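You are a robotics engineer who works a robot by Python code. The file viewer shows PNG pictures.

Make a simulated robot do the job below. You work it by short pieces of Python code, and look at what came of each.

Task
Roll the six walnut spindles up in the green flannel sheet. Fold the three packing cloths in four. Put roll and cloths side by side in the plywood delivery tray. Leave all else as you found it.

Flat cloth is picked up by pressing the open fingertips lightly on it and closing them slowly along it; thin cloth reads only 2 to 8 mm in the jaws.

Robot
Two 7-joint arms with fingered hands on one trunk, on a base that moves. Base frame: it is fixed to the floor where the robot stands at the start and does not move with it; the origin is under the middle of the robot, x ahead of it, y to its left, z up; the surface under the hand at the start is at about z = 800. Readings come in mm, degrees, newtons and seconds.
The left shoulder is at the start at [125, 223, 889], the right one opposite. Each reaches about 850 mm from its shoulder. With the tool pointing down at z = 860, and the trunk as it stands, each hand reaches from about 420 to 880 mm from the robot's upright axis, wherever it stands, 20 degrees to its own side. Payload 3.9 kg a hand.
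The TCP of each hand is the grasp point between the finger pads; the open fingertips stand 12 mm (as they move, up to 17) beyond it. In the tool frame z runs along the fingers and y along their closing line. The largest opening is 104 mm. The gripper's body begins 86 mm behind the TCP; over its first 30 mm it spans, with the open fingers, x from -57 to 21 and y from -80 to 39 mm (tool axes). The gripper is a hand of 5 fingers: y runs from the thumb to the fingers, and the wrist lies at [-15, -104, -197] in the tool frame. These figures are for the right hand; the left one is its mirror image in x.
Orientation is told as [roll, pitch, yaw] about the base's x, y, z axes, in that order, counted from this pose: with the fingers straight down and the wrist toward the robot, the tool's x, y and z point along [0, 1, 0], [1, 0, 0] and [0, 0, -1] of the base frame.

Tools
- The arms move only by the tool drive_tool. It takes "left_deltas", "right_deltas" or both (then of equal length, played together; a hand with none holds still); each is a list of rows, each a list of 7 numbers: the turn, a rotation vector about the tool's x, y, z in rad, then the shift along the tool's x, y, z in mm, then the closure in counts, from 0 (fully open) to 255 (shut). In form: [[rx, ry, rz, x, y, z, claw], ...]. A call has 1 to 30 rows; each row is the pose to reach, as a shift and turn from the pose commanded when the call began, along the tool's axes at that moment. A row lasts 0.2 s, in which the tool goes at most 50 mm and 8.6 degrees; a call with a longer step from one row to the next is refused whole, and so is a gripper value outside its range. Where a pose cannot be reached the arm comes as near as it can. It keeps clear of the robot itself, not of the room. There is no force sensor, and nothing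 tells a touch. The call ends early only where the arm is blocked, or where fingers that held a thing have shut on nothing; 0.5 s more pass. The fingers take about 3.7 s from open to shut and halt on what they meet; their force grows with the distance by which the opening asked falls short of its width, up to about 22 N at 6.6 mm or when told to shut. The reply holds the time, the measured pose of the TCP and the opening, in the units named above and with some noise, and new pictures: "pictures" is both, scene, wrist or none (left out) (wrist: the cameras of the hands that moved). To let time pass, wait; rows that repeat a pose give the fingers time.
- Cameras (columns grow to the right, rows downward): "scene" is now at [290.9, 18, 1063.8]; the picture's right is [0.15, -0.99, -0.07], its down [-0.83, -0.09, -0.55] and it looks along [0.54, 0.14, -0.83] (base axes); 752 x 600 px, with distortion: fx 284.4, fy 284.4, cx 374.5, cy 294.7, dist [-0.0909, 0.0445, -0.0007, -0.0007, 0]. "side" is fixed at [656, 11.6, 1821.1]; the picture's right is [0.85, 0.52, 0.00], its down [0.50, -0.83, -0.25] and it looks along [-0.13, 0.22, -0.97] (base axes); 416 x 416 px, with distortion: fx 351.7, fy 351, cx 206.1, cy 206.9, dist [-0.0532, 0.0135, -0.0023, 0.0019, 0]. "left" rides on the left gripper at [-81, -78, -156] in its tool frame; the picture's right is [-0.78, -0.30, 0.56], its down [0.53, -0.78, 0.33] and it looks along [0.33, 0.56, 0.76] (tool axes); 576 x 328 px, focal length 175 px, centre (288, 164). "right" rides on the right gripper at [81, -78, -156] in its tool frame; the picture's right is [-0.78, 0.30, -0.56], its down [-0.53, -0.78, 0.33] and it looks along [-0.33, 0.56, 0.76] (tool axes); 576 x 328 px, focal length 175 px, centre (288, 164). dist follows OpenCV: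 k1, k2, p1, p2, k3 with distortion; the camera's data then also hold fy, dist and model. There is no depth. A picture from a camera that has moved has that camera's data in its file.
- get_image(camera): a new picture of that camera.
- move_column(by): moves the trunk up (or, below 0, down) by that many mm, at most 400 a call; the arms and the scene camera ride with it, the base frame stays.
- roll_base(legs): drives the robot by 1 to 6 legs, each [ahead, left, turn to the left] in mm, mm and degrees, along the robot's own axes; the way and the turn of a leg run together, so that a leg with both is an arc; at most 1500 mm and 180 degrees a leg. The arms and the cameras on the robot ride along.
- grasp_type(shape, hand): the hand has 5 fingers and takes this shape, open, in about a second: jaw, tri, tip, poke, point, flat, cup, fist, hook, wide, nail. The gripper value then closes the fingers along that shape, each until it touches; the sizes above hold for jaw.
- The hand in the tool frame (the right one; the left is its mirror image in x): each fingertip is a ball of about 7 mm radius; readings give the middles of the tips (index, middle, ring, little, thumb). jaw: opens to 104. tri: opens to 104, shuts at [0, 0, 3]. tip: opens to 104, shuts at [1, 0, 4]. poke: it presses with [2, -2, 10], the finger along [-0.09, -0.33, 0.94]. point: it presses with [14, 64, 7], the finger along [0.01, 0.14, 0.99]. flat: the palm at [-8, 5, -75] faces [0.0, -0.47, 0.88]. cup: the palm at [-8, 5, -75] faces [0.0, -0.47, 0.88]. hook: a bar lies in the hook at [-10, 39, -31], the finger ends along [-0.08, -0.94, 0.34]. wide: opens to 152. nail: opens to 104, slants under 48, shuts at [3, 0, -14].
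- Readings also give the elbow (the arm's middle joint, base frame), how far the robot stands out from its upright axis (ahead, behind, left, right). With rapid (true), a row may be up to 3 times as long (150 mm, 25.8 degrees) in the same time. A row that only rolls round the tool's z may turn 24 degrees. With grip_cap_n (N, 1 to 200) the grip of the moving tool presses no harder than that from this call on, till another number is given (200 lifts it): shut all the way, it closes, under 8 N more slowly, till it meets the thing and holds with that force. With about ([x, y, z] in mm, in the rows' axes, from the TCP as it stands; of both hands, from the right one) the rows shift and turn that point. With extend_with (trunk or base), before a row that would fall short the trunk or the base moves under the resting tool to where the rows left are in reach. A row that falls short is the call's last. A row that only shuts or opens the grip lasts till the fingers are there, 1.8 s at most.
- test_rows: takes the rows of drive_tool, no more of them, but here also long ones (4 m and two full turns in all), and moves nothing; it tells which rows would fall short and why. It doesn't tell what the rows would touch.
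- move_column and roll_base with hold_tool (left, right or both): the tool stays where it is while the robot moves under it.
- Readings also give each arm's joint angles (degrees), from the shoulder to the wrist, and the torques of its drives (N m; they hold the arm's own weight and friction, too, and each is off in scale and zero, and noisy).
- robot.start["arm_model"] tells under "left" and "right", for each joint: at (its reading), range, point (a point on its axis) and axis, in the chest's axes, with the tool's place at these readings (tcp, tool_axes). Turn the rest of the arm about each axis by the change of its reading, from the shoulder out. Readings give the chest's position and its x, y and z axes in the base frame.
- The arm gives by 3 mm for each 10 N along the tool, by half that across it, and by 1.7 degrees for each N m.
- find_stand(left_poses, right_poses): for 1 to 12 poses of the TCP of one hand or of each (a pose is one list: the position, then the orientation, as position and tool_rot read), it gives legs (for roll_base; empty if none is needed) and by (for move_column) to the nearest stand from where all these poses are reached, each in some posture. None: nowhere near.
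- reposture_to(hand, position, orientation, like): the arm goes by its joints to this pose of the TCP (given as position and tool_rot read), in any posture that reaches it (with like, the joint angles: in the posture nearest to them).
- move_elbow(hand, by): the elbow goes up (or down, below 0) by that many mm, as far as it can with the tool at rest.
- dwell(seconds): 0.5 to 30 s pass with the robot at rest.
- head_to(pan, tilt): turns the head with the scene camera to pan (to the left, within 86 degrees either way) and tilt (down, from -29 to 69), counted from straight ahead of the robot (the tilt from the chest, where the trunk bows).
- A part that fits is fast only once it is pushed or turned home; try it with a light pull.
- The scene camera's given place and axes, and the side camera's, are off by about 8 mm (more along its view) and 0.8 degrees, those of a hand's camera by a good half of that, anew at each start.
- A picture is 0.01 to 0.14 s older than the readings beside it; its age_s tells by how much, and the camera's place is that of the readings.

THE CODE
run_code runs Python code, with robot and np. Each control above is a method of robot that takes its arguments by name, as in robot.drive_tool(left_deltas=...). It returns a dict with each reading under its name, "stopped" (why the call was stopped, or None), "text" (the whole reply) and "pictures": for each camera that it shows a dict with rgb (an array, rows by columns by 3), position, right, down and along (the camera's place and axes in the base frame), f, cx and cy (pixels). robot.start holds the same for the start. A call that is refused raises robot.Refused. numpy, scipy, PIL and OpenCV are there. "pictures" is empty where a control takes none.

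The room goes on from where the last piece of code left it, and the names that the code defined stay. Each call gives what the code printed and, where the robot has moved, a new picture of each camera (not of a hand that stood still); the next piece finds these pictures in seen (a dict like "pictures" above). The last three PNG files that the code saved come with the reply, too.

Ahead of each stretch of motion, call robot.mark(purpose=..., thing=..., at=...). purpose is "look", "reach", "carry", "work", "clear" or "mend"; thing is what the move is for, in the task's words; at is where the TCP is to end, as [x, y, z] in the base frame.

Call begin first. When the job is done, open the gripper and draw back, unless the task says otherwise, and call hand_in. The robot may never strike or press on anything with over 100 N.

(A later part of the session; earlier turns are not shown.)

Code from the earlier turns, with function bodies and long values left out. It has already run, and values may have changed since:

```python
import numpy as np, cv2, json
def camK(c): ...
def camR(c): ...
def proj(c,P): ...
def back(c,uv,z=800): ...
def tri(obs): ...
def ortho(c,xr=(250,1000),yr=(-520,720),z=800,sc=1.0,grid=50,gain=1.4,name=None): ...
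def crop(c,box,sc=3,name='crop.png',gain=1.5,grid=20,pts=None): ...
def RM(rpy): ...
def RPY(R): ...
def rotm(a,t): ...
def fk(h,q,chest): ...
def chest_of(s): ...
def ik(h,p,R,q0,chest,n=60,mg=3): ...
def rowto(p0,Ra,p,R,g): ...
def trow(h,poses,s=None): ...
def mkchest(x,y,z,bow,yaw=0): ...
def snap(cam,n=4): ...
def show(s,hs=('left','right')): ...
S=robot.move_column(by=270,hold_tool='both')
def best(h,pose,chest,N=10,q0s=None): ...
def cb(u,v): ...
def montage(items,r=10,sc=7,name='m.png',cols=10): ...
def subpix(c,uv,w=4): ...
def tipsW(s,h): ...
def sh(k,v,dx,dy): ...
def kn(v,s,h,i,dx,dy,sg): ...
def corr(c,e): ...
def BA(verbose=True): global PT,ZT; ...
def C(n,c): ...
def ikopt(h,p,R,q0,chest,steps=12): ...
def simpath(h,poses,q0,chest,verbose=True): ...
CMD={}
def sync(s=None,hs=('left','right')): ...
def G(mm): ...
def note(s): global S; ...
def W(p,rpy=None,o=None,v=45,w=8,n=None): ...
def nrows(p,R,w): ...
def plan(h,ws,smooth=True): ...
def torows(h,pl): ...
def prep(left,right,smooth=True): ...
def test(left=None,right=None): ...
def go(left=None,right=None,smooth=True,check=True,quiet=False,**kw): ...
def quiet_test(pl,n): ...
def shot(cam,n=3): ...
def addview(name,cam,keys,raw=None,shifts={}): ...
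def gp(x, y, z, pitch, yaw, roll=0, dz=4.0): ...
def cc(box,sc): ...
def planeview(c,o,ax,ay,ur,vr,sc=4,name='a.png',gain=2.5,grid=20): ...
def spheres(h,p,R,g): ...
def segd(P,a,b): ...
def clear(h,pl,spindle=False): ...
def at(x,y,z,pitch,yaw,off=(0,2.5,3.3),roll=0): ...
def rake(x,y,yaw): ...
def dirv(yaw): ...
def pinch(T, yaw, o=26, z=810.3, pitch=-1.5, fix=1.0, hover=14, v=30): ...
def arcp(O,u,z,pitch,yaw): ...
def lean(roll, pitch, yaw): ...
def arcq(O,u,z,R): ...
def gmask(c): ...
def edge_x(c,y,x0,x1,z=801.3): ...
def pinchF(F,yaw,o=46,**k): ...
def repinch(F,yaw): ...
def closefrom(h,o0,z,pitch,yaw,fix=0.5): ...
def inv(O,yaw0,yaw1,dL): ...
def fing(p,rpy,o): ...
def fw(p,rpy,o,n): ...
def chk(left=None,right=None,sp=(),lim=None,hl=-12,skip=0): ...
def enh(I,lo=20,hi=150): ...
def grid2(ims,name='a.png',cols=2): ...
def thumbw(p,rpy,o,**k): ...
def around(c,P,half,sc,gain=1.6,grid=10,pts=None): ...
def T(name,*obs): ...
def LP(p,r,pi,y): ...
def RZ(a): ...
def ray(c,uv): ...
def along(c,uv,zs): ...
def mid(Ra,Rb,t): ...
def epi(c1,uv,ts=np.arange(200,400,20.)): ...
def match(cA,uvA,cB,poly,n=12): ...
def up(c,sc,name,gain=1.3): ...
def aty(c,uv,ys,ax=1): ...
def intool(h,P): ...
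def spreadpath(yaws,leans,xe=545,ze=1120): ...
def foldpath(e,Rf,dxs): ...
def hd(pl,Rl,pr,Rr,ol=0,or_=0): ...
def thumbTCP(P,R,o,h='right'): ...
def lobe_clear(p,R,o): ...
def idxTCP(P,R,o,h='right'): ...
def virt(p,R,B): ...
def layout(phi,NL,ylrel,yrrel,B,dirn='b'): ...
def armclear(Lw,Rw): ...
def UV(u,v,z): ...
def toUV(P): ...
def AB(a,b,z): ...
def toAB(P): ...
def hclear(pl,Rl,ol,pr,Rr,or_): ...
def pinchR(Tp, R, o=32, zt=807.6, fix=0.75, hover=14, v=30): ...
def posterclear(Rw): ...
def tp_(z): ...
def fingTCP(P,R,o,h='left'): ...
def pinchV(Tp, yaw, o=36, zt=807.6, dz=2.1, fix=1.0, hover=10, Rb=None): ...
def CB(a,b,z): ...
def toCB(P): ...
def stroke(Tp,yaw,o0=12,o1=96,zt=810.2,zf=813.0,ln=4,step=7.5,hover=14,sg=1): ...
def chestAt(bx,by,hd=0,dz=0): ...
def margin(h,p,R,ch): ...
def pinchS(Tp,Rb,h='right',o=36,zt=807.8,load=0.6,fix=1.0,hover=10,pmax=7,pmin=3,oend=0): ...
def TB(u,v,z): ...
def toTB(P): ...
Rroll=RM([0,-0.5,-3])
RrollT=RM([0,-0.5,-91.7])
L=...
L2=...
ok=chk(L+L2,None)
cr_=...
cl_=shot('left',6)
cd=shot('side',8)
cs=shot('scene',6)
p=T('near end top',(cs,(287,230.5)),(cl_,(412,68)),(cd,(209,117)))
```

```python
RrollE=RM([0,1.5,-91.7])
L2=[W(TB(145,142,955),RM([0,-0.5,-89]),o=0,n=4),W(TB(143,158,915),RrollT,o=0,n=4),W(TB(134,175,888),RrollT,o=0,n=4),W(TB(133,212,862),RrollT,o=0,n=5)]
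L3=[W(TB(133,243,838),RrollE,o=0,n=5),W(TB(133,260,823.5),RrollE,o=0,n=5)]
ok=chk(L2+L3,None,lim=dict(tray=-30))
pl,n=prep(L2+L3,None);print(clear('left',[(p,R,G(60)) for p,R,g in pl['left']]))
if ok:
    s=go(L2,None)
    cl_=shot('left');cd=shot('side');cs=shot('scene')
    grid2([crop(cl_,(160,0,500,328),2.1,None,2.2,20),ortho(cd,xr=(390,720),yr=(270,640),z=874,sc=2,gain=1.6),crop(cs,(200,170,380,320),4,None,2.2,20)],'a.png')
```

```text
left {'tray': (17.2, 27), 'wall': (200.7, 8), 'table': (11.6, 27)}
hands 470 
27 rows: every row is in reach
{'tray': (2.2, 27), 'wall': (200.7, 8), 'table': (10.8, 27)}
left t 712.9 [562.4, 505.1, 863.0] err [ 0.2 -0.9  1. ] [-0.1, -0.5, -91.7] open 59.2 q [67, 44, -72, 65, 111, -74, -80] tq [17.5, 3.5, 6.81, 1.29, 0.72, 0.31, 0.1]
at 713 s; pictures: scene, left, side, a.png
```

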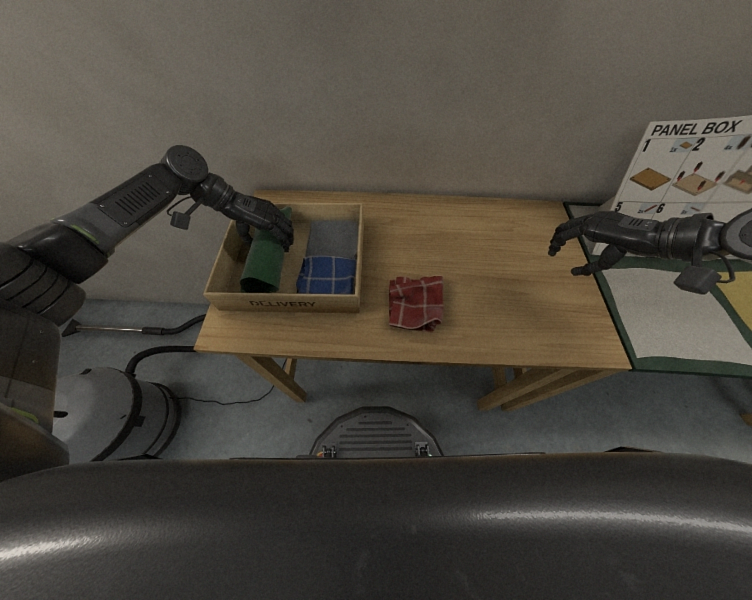

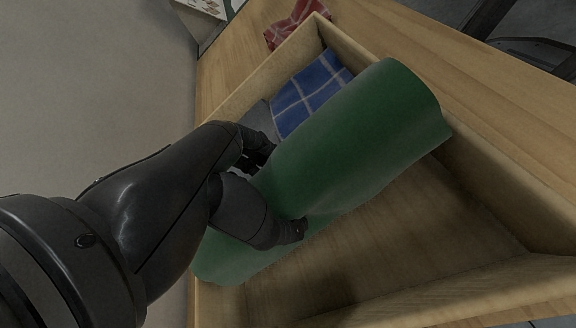

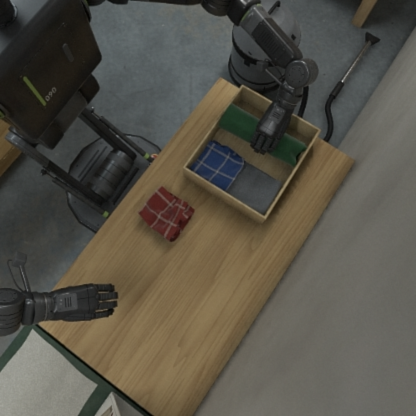

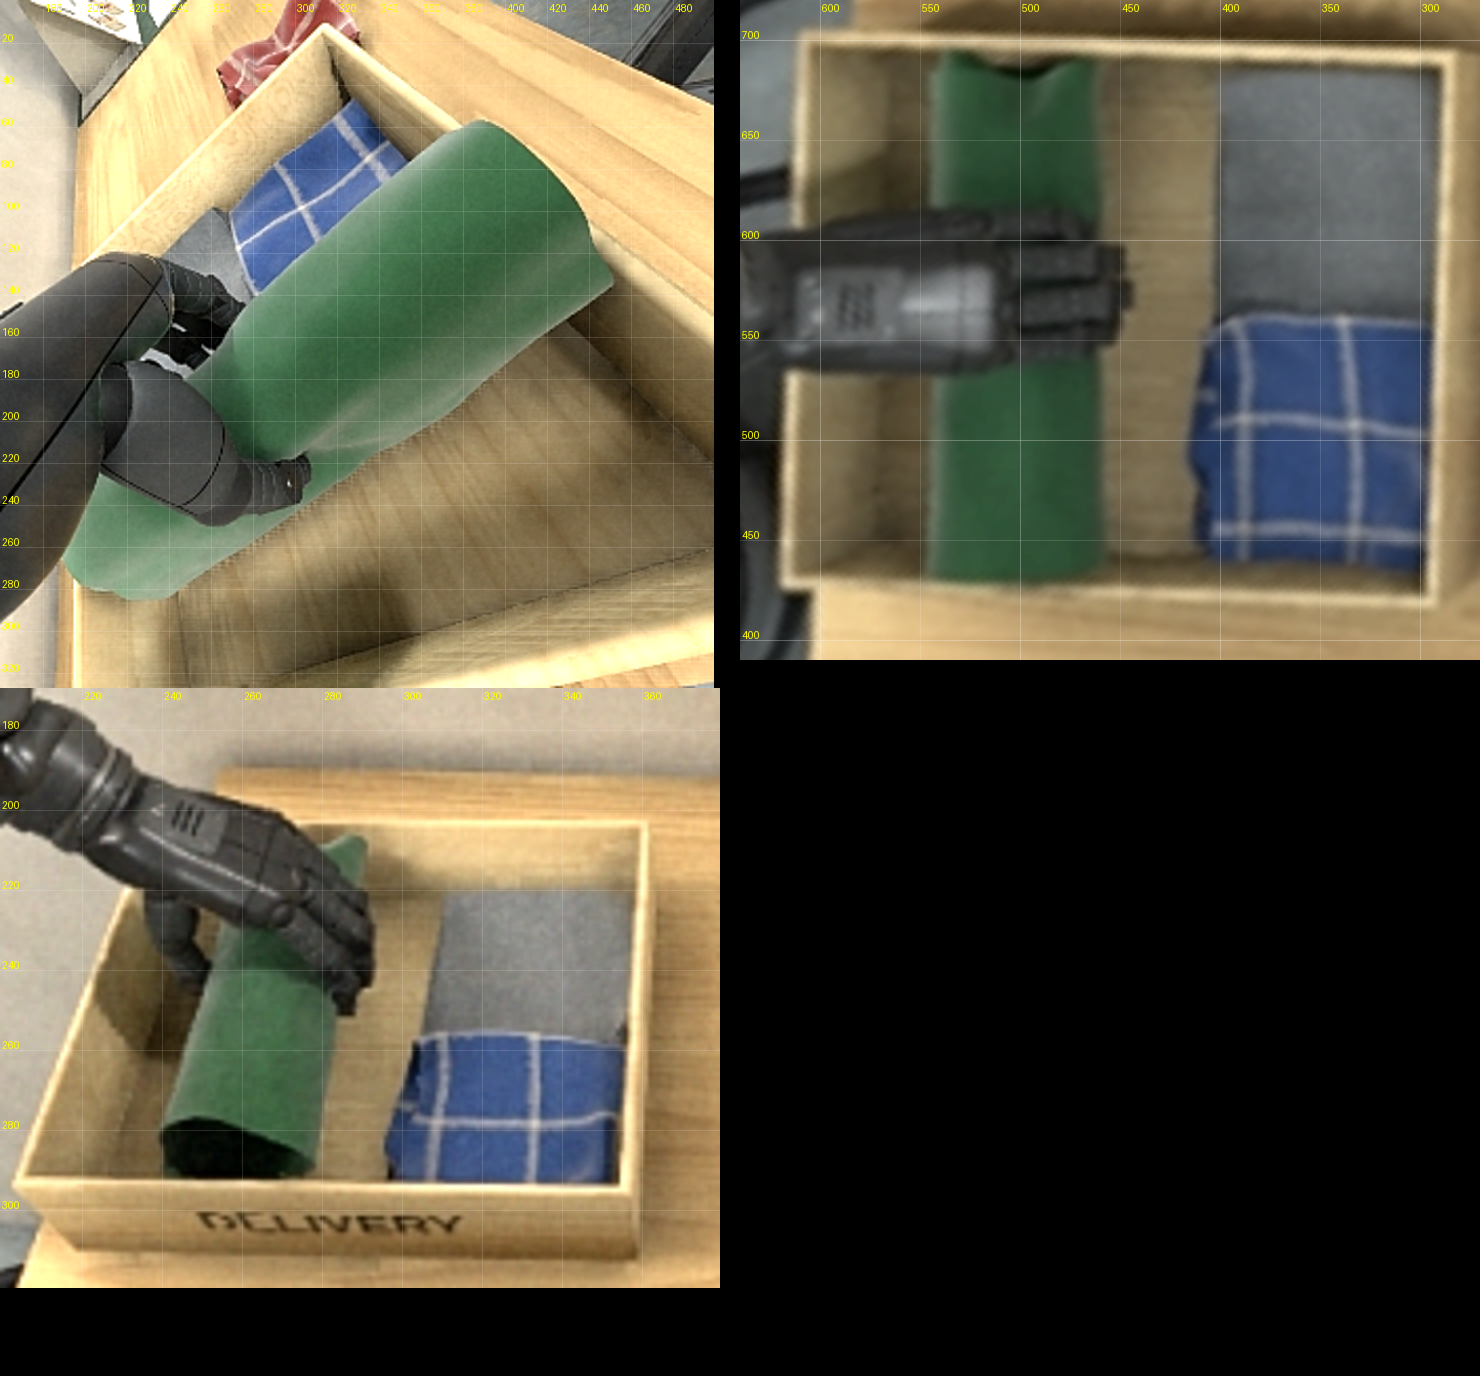

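```python
RrollE=RM([0,2,-91.7])
L3=[W(TB(133,244,840),RrollE,o=0,n=5),W(TB(133,260,823),RrollE,o=0,n=6)]
s=go(L3,None)
print(toTB(tipsW(S,'left')))
cl_=shot('left');cd=shot('side');cs=shot('scene')
grid2([crop(cl_,(160,0,500,328),2.1,None,2.6,20),ortho(cd,xr=(390,720),yr=(270,640),z=830,sc=2,gain=1.6),crop(cs,(200,170,380,320),4,None,2.2,20)],'a.png')
```

```text
left t 715.6 [563.7, 553.3, 823.3] err [ 0.  -0.6  0.3] [0.1, 2.2, -91.6] open 59.2 q [64, 44, -72, 57, 110, -75, -88] tq [17.72, 3.19, 6.33, 0.92, 0.72, -0.01, 0.01]
[[126.6 219.4 817.7]
 [144.  220.2 817.5]
 [161.  219.1 821.9]
 [175.3 225.2 833.6]
 [130.7 292.7 822.1]]
at 716 s; pictures: scene, left, side, a.png
```

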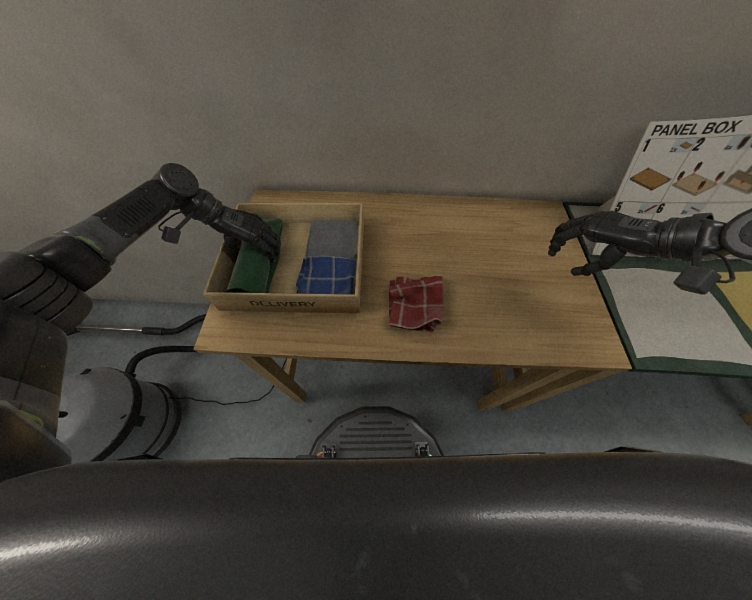

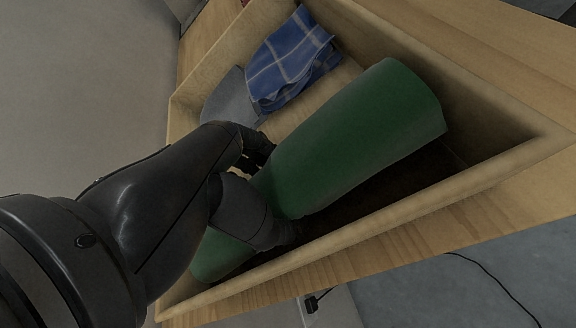

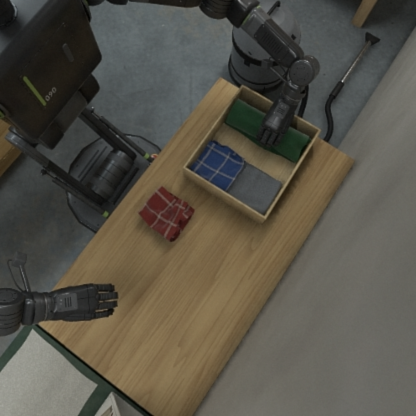

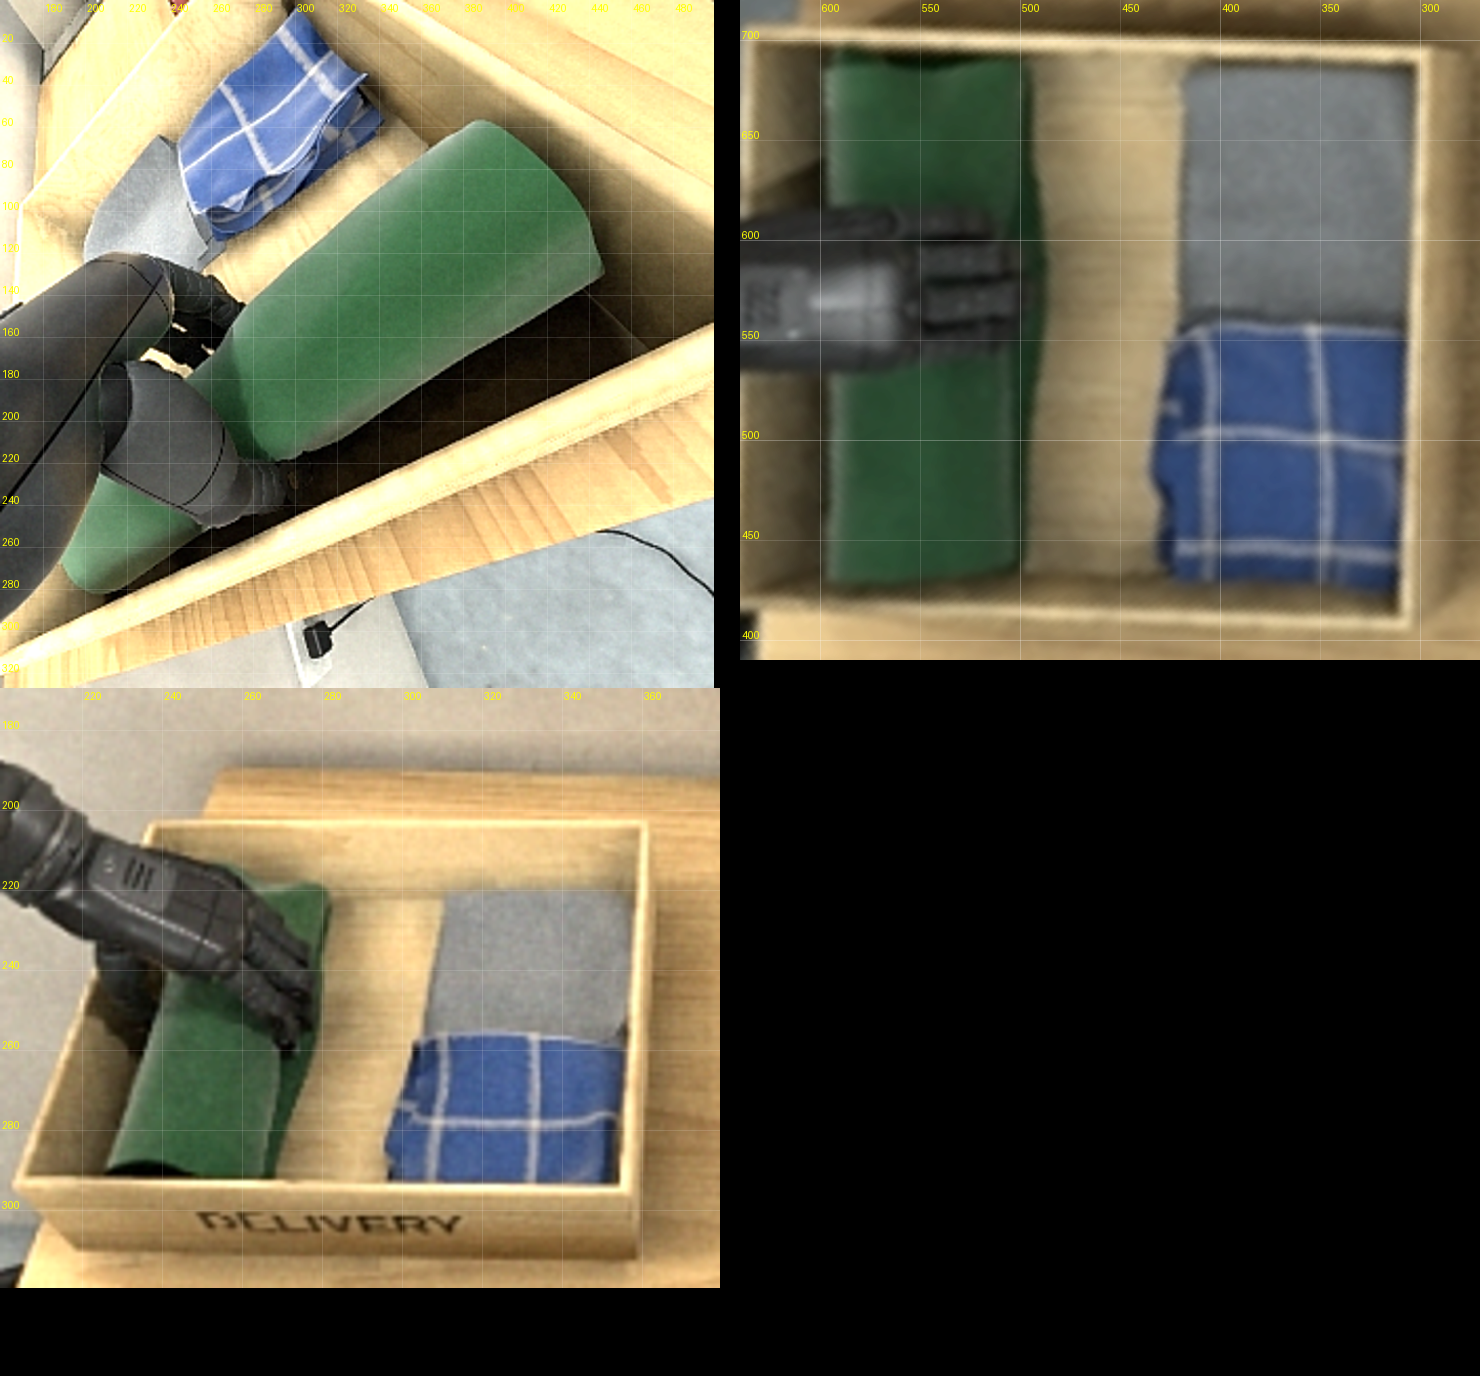

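```python
def RP(pt): return RM([0,pt,-91.7])
def fT(v,z,pt,o): return W(fingTCP(TB(135.5,v,z),RP(pt),o),RP(pt),o=o,n=3)
L=[W(TB(133,255,823),RrollE,o=68,n=3),fT(203,821,8,77),fT(203,823,20,78),fT(205,822,32,76),fT(210,820,42,70)]
for w_ in L[1:]:w_['n']=2
L4=[fT(226,819,42,64),fT(242,819,44,60)]
L4[0]['n']=4;L4[1]['n']=5
print(chk(L+L4,None,lim=dict(tray=1)))
pl,n=prep(L+L4,None)
for p,R,g in pl['left']:
    P_,r_=spheres('left',p,R,g);print(toTB(P_[[6,24]]).tolist())
print(margin('left',L4[-1]['p'],L4[-1]['R'],chest_of(S)))
```

```text
left {'tray': (4.8, 3), 'wall': (208.9, 11), 'table': (9.6, 4)}
hands 511 
20 rows: every row is in reach
True
[[144.0, 239.7, 818.3], [133.0, 277.3, 820.7]]
[[144.0, 226.7, 817.9], [133.0, 286.9, 821.1]]
[[144.0, 213.7, 817.6], [133.0, 296.6, 821.5]]
[[144.0, 208.3, 819.4], [133.0, 295.3, 828.0]]
[[144.0, 203.0, 821.0], [133.0, 294.0, 834.8]]
[[144.0, 202.8, 821.9], [133.0, 292.3, 845.3]]
[[144.0, 203.0, 823.0], [133.0, 290.0, 855.7]]
[[144.0, 203.8, 822.3], [133.0, 286.1, 863.6]]
[[144.0, 205.0, 822.0], [133.0, 281.6, 871.1]]
[[144.0, 207.5, 820.8], [133.0, 277.1, 874.5]]
[[144.0, 210.0, 820.0], [133.0, 272.5, 877.6]]
[[144.0, 214.0, 819.8], [133.0, 275.4, 876.4]]
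[[144.0, 218.0, 819.5], [133.0, 278.3, 875.1]]
[[144.0, 222.0, 819.2], [133.0, 281.2, 873.9]]
[[144.0, 226.0, 819.0], [133.0, 284.0, 872.6]]
[[144.0, 229.2, 819.0], [133.0, 286.3, 872.5]]
[[144.0, 232.4, 819.0], [133.0, 288.5, 872.3]]
[[144.0, 235.6, 819.0], [133.0, 290.8, 872.1]]
[[144.0, 238.8, 819.0], [133.0, 293.0, 872.0]]
[[144.0, 242.0, 819.0], [133.0, 295.3, 871.8]]
37
at 716 s; pictures: scene, side
```

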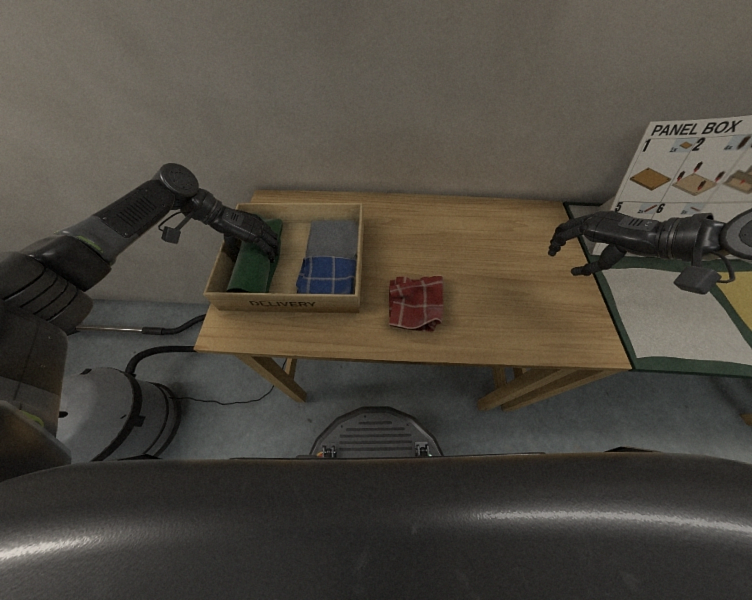

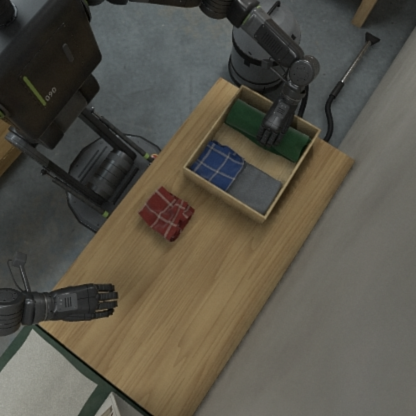

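```python
CMD['left'][2]=G(58)
robot.mark(purpose='work',thing='the roll: push it snug against the tray wall',at=L4[-1]['p'].tolist())
s=go(L,None)
s=go([L4[0]],None)
print(toTB(tipsW(S,'left')))
cl_=shot('left');cd=shot('side');cs=shot('scene')
grid2([crop(cl_,(160,0,500,328),2.1,None,2.6,20),ortho(cd,xr=(390,720),yr=(270,640),z=830,sc=2,gain=1.6),crop(cs,(200,170,380,320),4,None,2.2,20)],'a.png')
```

```text
left t 718.8 [563.5, 532.0, 852.2] err [ 0.5 -0.9  0.8] [-0.1, 42.1, -91.6] open 68.6 q [79, 35, -92, 73, 79, -81, -52] tq [17.92, 1.36, 6.48, 0.22, -0.11, 0.15, 0.07]
left t 720.0 [563.4, 545.3, 849.3] err [-0.  -1.3  0.9] [-0.1, 41.9, -91.6] open 63.5 q [78, 36, -92, 72, 79, -81, -53] tq [18.31, 1.75, 6.18, -0.01, -0.2, -0.08, -0.01]
[[126.3 225.8 820.7]
 [144.3 225.3 820.1]
 [161.3 221.8 823. ]
 [175.2 211.8 830.1]
 [132.4 284.6 874.8]]
at 720 s; pictures: scene, left, side, a.png
```

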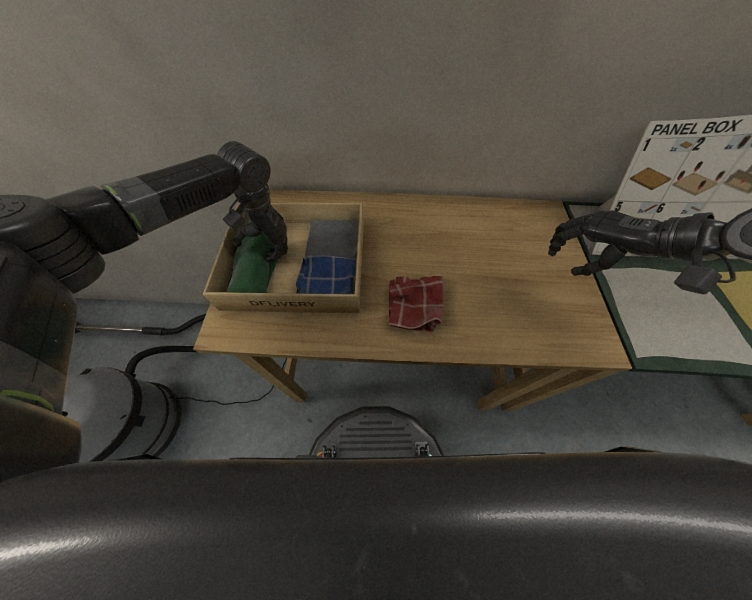

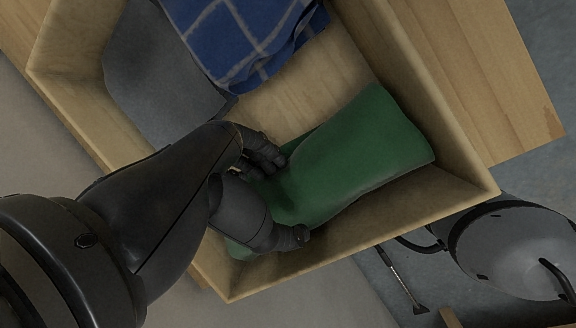

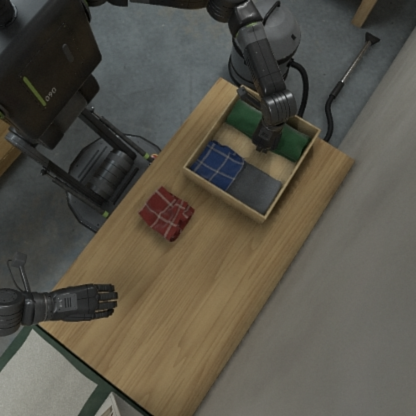

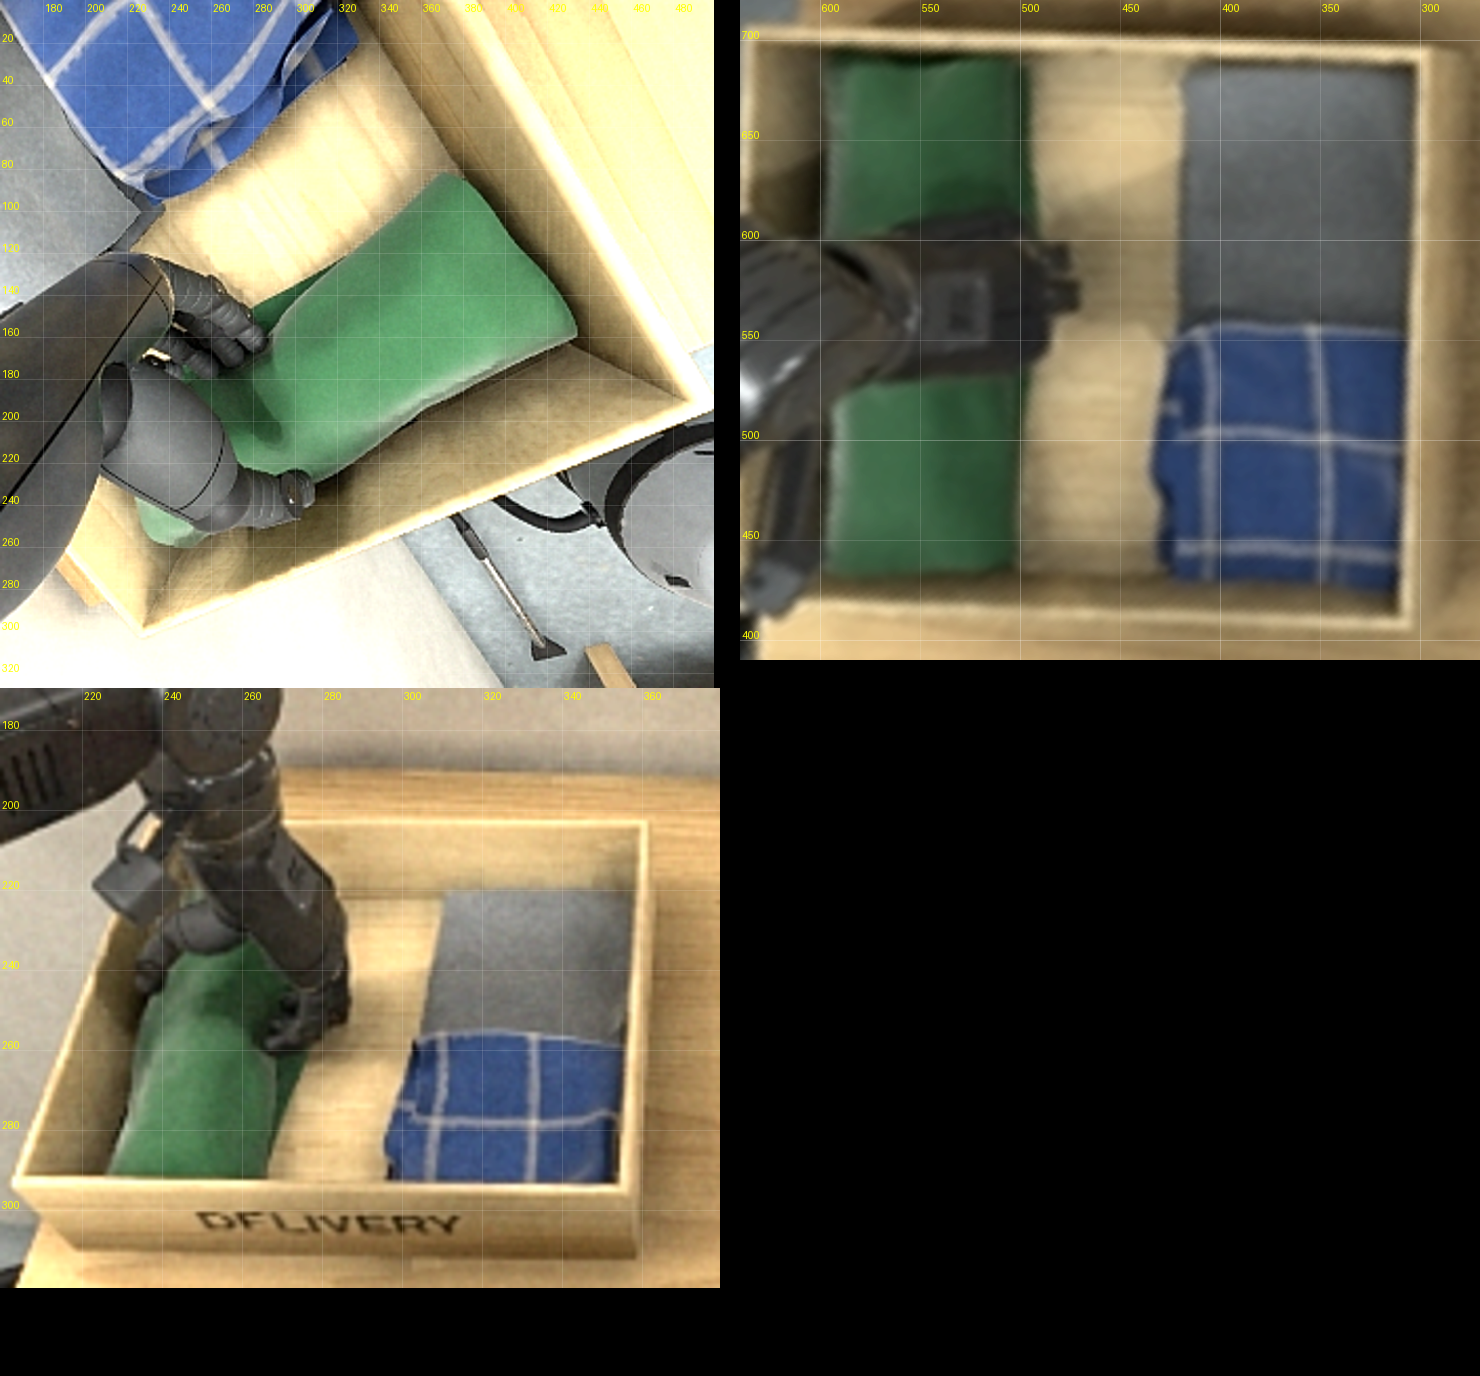

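```python
L5=[fT(227,815,42,64),fT(245,815,44,60)]
L5[0]['n']=3;L5[1]['n']=6
print(chk(L5,None,lim=dict(tray=1)))
s=go(L5,None,smooth=False)
print(toTB(tipsW(S,'left')))
cl_=shot('left');cd=shot('side');cs=shot('scene')
grid2([crop(cl_,(160,0,500,328),2.1,None,2.6,20),ortho(cd,xr=(390,720),yr=(270,640),z=830,sc=2,gain=1.6),crop(cs,(200,170,380,320),4,None,2.2,20)],'a.png')
```

```text
left {'tray': (8.2, 9), 'wall': (209.3, 4), 'table': (7.3, 3)}
hands 524 
9 rows: every row is in reach
True
left t 722.4 [564.6, 560.0, 845.3] err [ 0.7 -3.1  1.4] [0.3, 43.8, -91.8] open 59.9 q [78, 37, -93, 72, 77, -80, -54] tq [18.3, 2.78, 5.17, -1.48, -0.91, -0.45, -0.05]
[[127.6 242.4 816.4]
 [144.5 241.3 815.8]
 [161.3 238.9 819.2]
 [175.4 229.3 826.6]
 [133.3 295.9 869. ]]
at 723 s; pictures: scene, left, side, a.png
```

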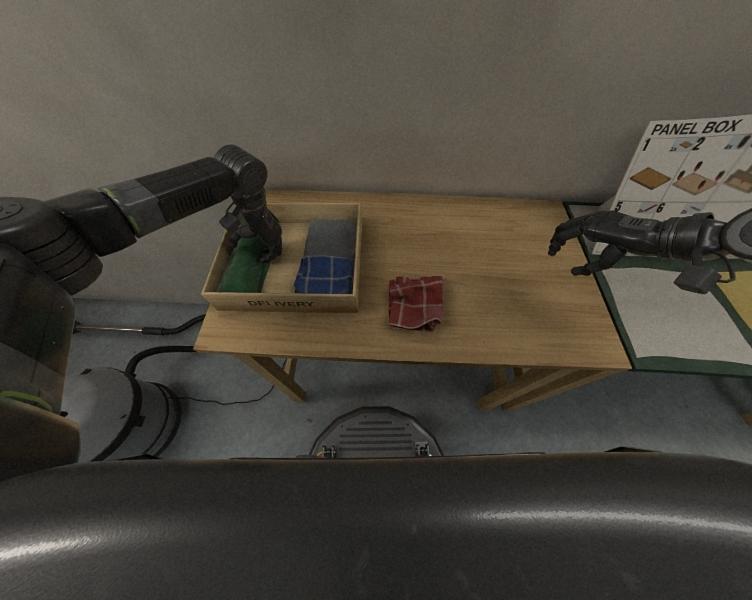

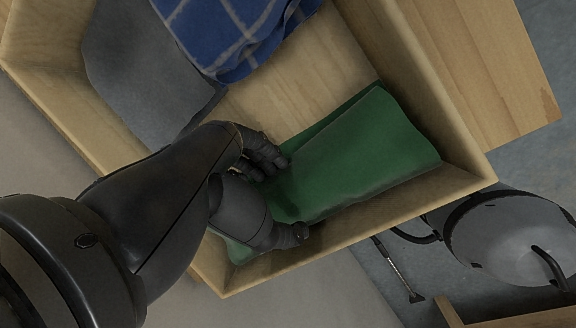

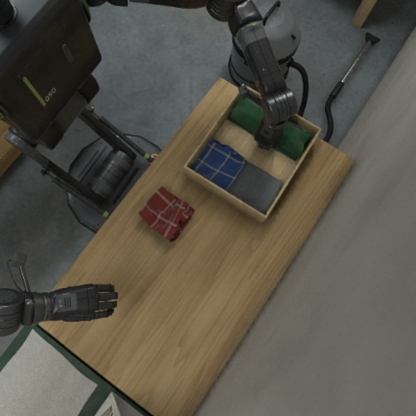

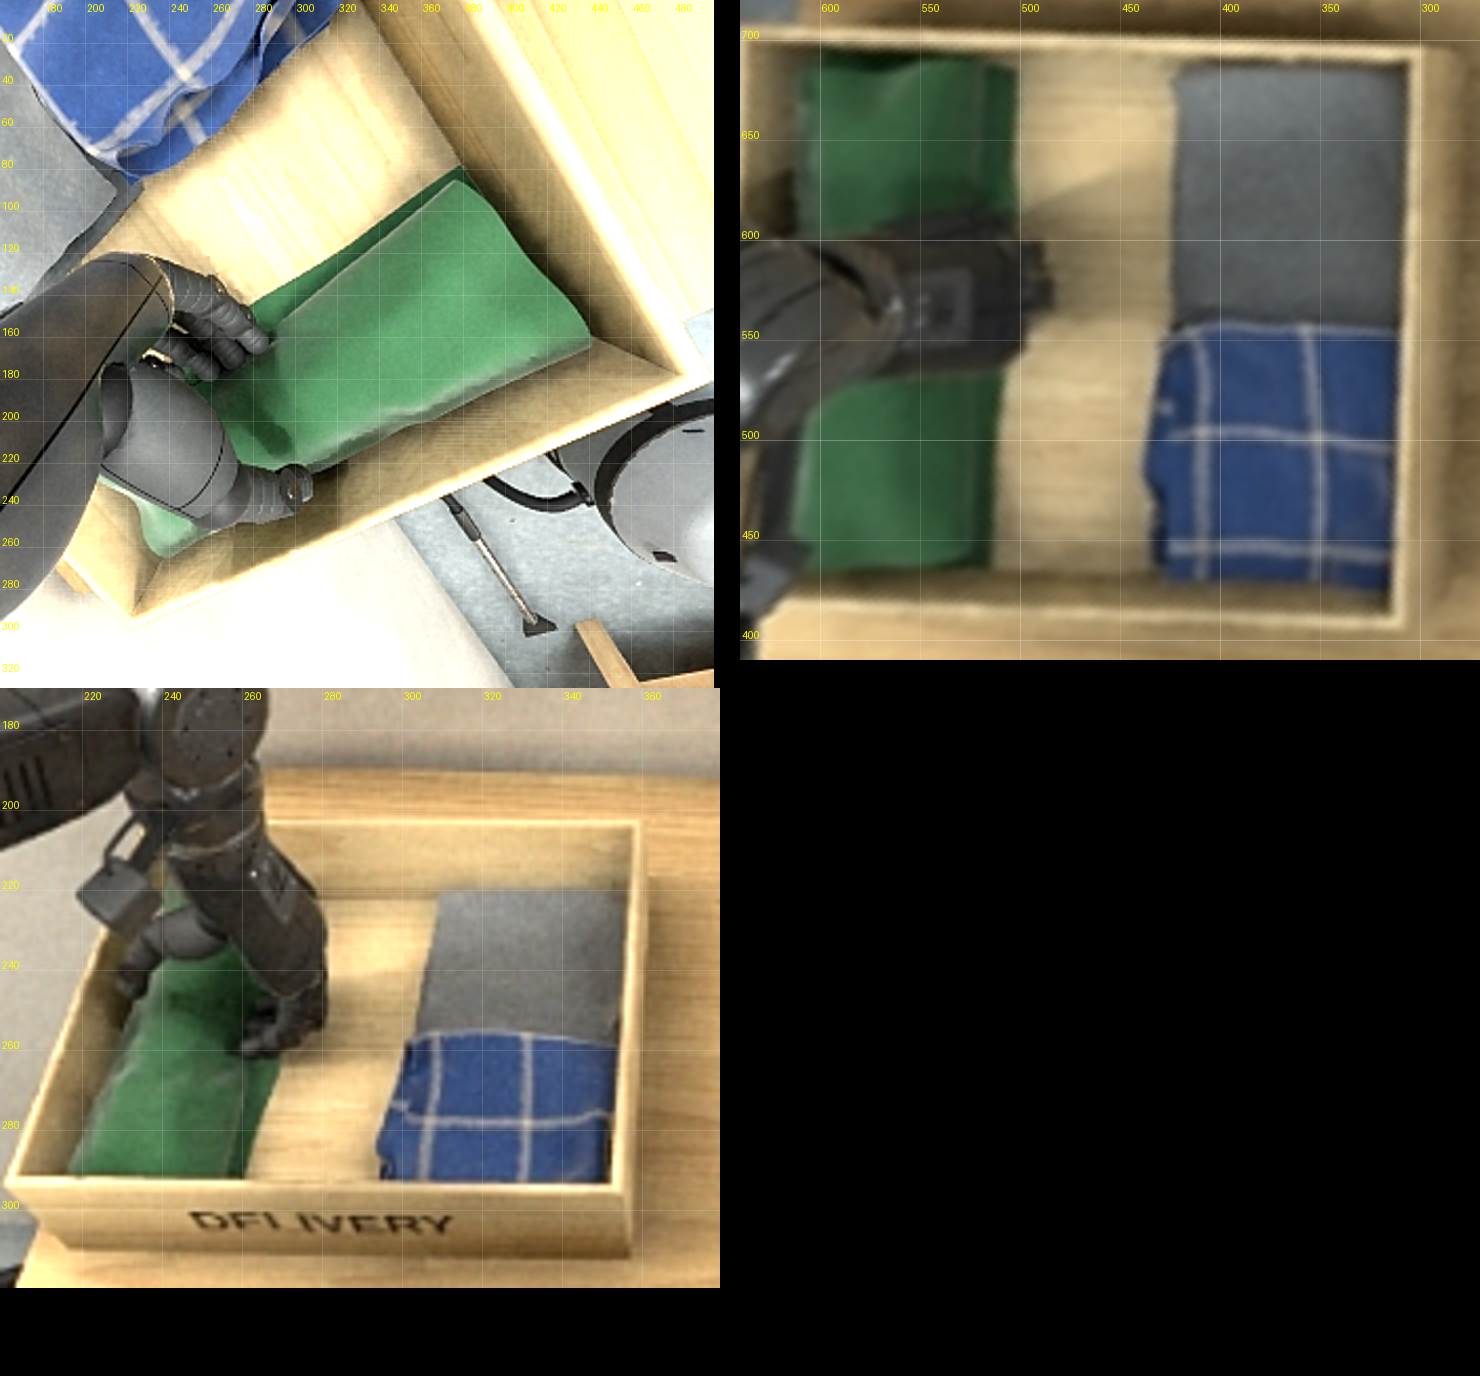

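```python
L=[fT(238,824,42,62),fT(222,870,34,58),W(TB(120,170,950),RP(15),o=48,n=4),W([470,250,950],RM([0,0,-92]),o=40,n=6),W([436,150,905],RM([0,0,-95]),o=36,n=4)]
ok=chk(L,None)
robot.mark(purpose='reach',thing='red packing cloth, by its crease',at=[436,118,813])
if ok:
    s=go(L,None)
    cl_=shot('left',6);cd=shot('side',6);cs=shot('scene',6);cr_=shot('right',6)
    grid2([around(cl_,[436,165,810],85,4.2,2.4,20),around(cr_,[436,165,810],60,6,2.4,20),crop(cs,(370,255,470,345),7.2,None,2.2,10),ortho(cd,xr=(390,720),yr=(270,640),z=830,sc=1.95,gain=1.6)],'a.png')
```

```text
left {'tray': (8.6, 1), 'wall': (209.5, 1), 'table': (8.8, 1)}
hands 174 
20 rows: every row is in reach
left t 727.7 [435.8, 149.3, 905.1] err [-0.2 -0.7  0.1] [0.2, 0.1, -95.2] open 35.1 q [73, 14, -83, 92, 85, -58, -23] tq [16.64, -0.62, 7.36, 1.54, 0.19, 0.87, -0.01]
at 728 s; pictures: scene, left, side, a.png
```

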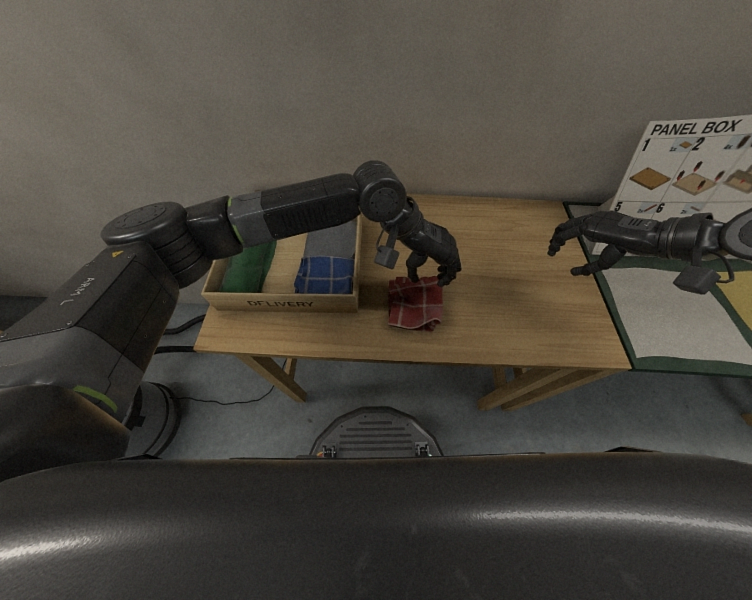

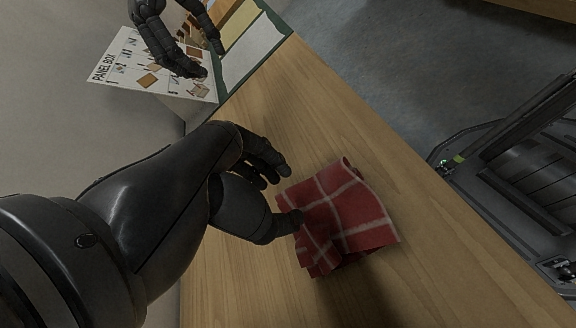

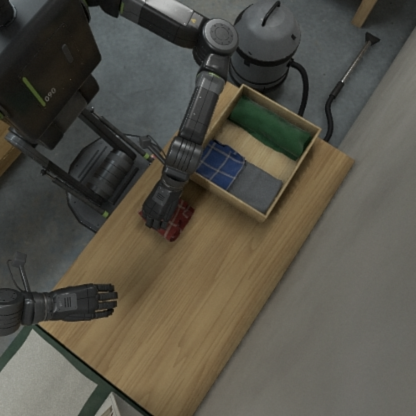

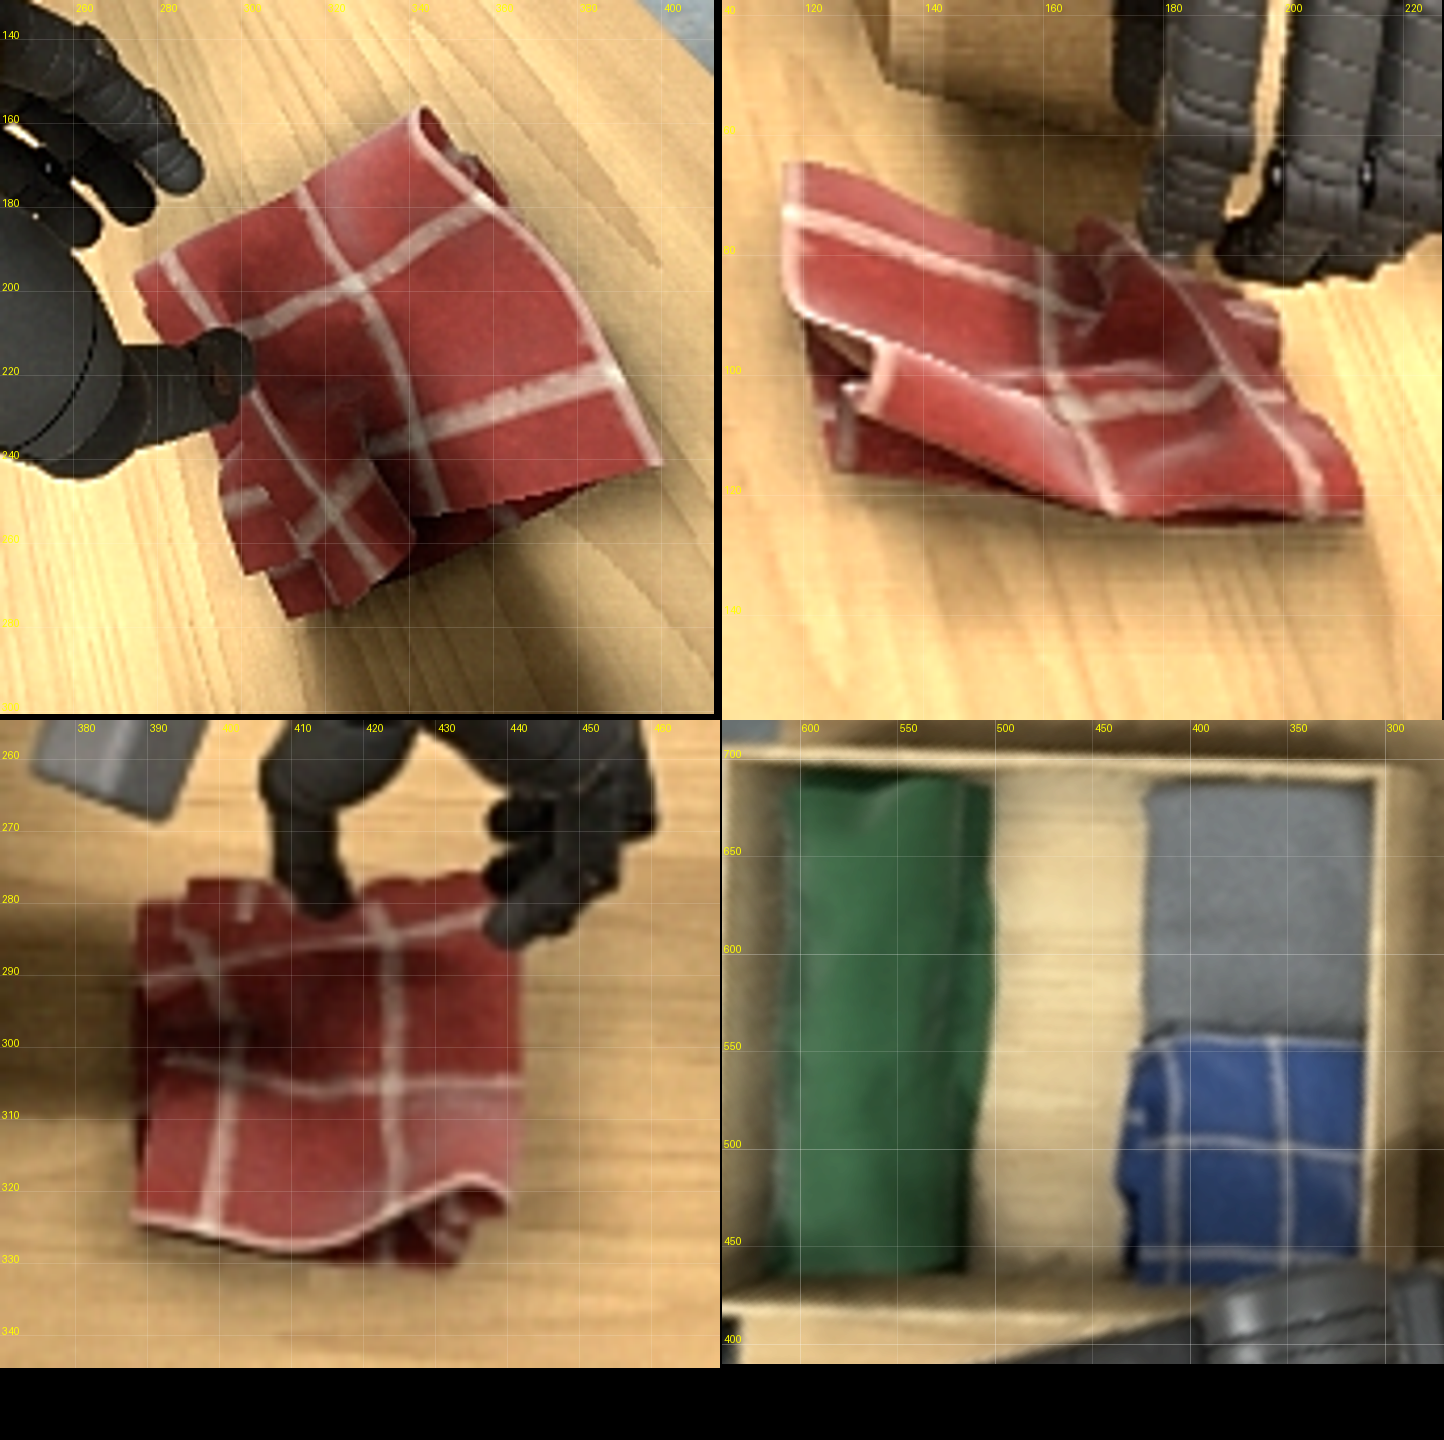

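```python
cl_=shot('left',10);cs=shot('scene',10);cr_=shot('right',10)
grid2([crop(cl_,(325,148,385,208),12,None,2.6,10),crop(cr_,(112,78,172,138),12,None,2.6,10),crop(cs,(405,295,455,345),14.4,None,2.4,10),crop(cl_,(285,215,365,295),9,None,3.0,10)],'a.png')
for nm,obs in [('NL corner',[(cl_,(399.5,241)),(cr_,(117,65)),(cs,(388,324))]),('FR corner',[(cl_,(274.5,196)),(cr_,(213,124)),(cs,(441,277))]),('loop1 top',[(cl_,(341,162)),(cr_,(133.5,95)),(cs,(435,318))]),('loop1 tip',[(cl_,(344,156.5)),(cr_,(131,106)),(cs,(440,322.5))]),('cross',[(cl_,(326,198)),(cr_,(164,105)),(cs,(424,305.5))]),('cross L',[(cl_,(343,232)),(cr_,(161,88)),(cs,(402,304))]),('cross far',[(cl_,(322,252)),(cs,(398.5,289))]),('apex',[(cl_,(314,175)),(cr_,(172,123)),(cs,(442,305))])]:
    T(nm,*obs)
print(back(cr_,np.array([[125,116],[172,124],[213,125]]),803).round(),back(cs,np.array([[432,331]]),803).round())
```

```text
NL corner [379.  226.4 815.5] [1.1, 0.7, 1.3]
FR corner [495.2  94.8 823.2] [1.8, 2.4, 0.9]
loop1 top [376.3 128.5 848.3] [0.6, 0.6, 1.0]
loop1 tip [370.7 117.5 836.9] [1.3, 0.5, 1.0]
cross [423.9 142.9 815.7] [0.6, 0.9, 0.5]
cross L [431.5 191.  809.5] [2.0, 1.3, 0.8]
cross far [459.8 200.5 829.9] [1.4, 1.4]
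apex [423.1 102.  816.7] [1.0, 0.2, 1.1]
[[367. 127. 803.]
 [428. 110. 803.]
 [505. 107. 803.]] [[367. 129. 803.]]
at 728 s; pictures: a.png
```

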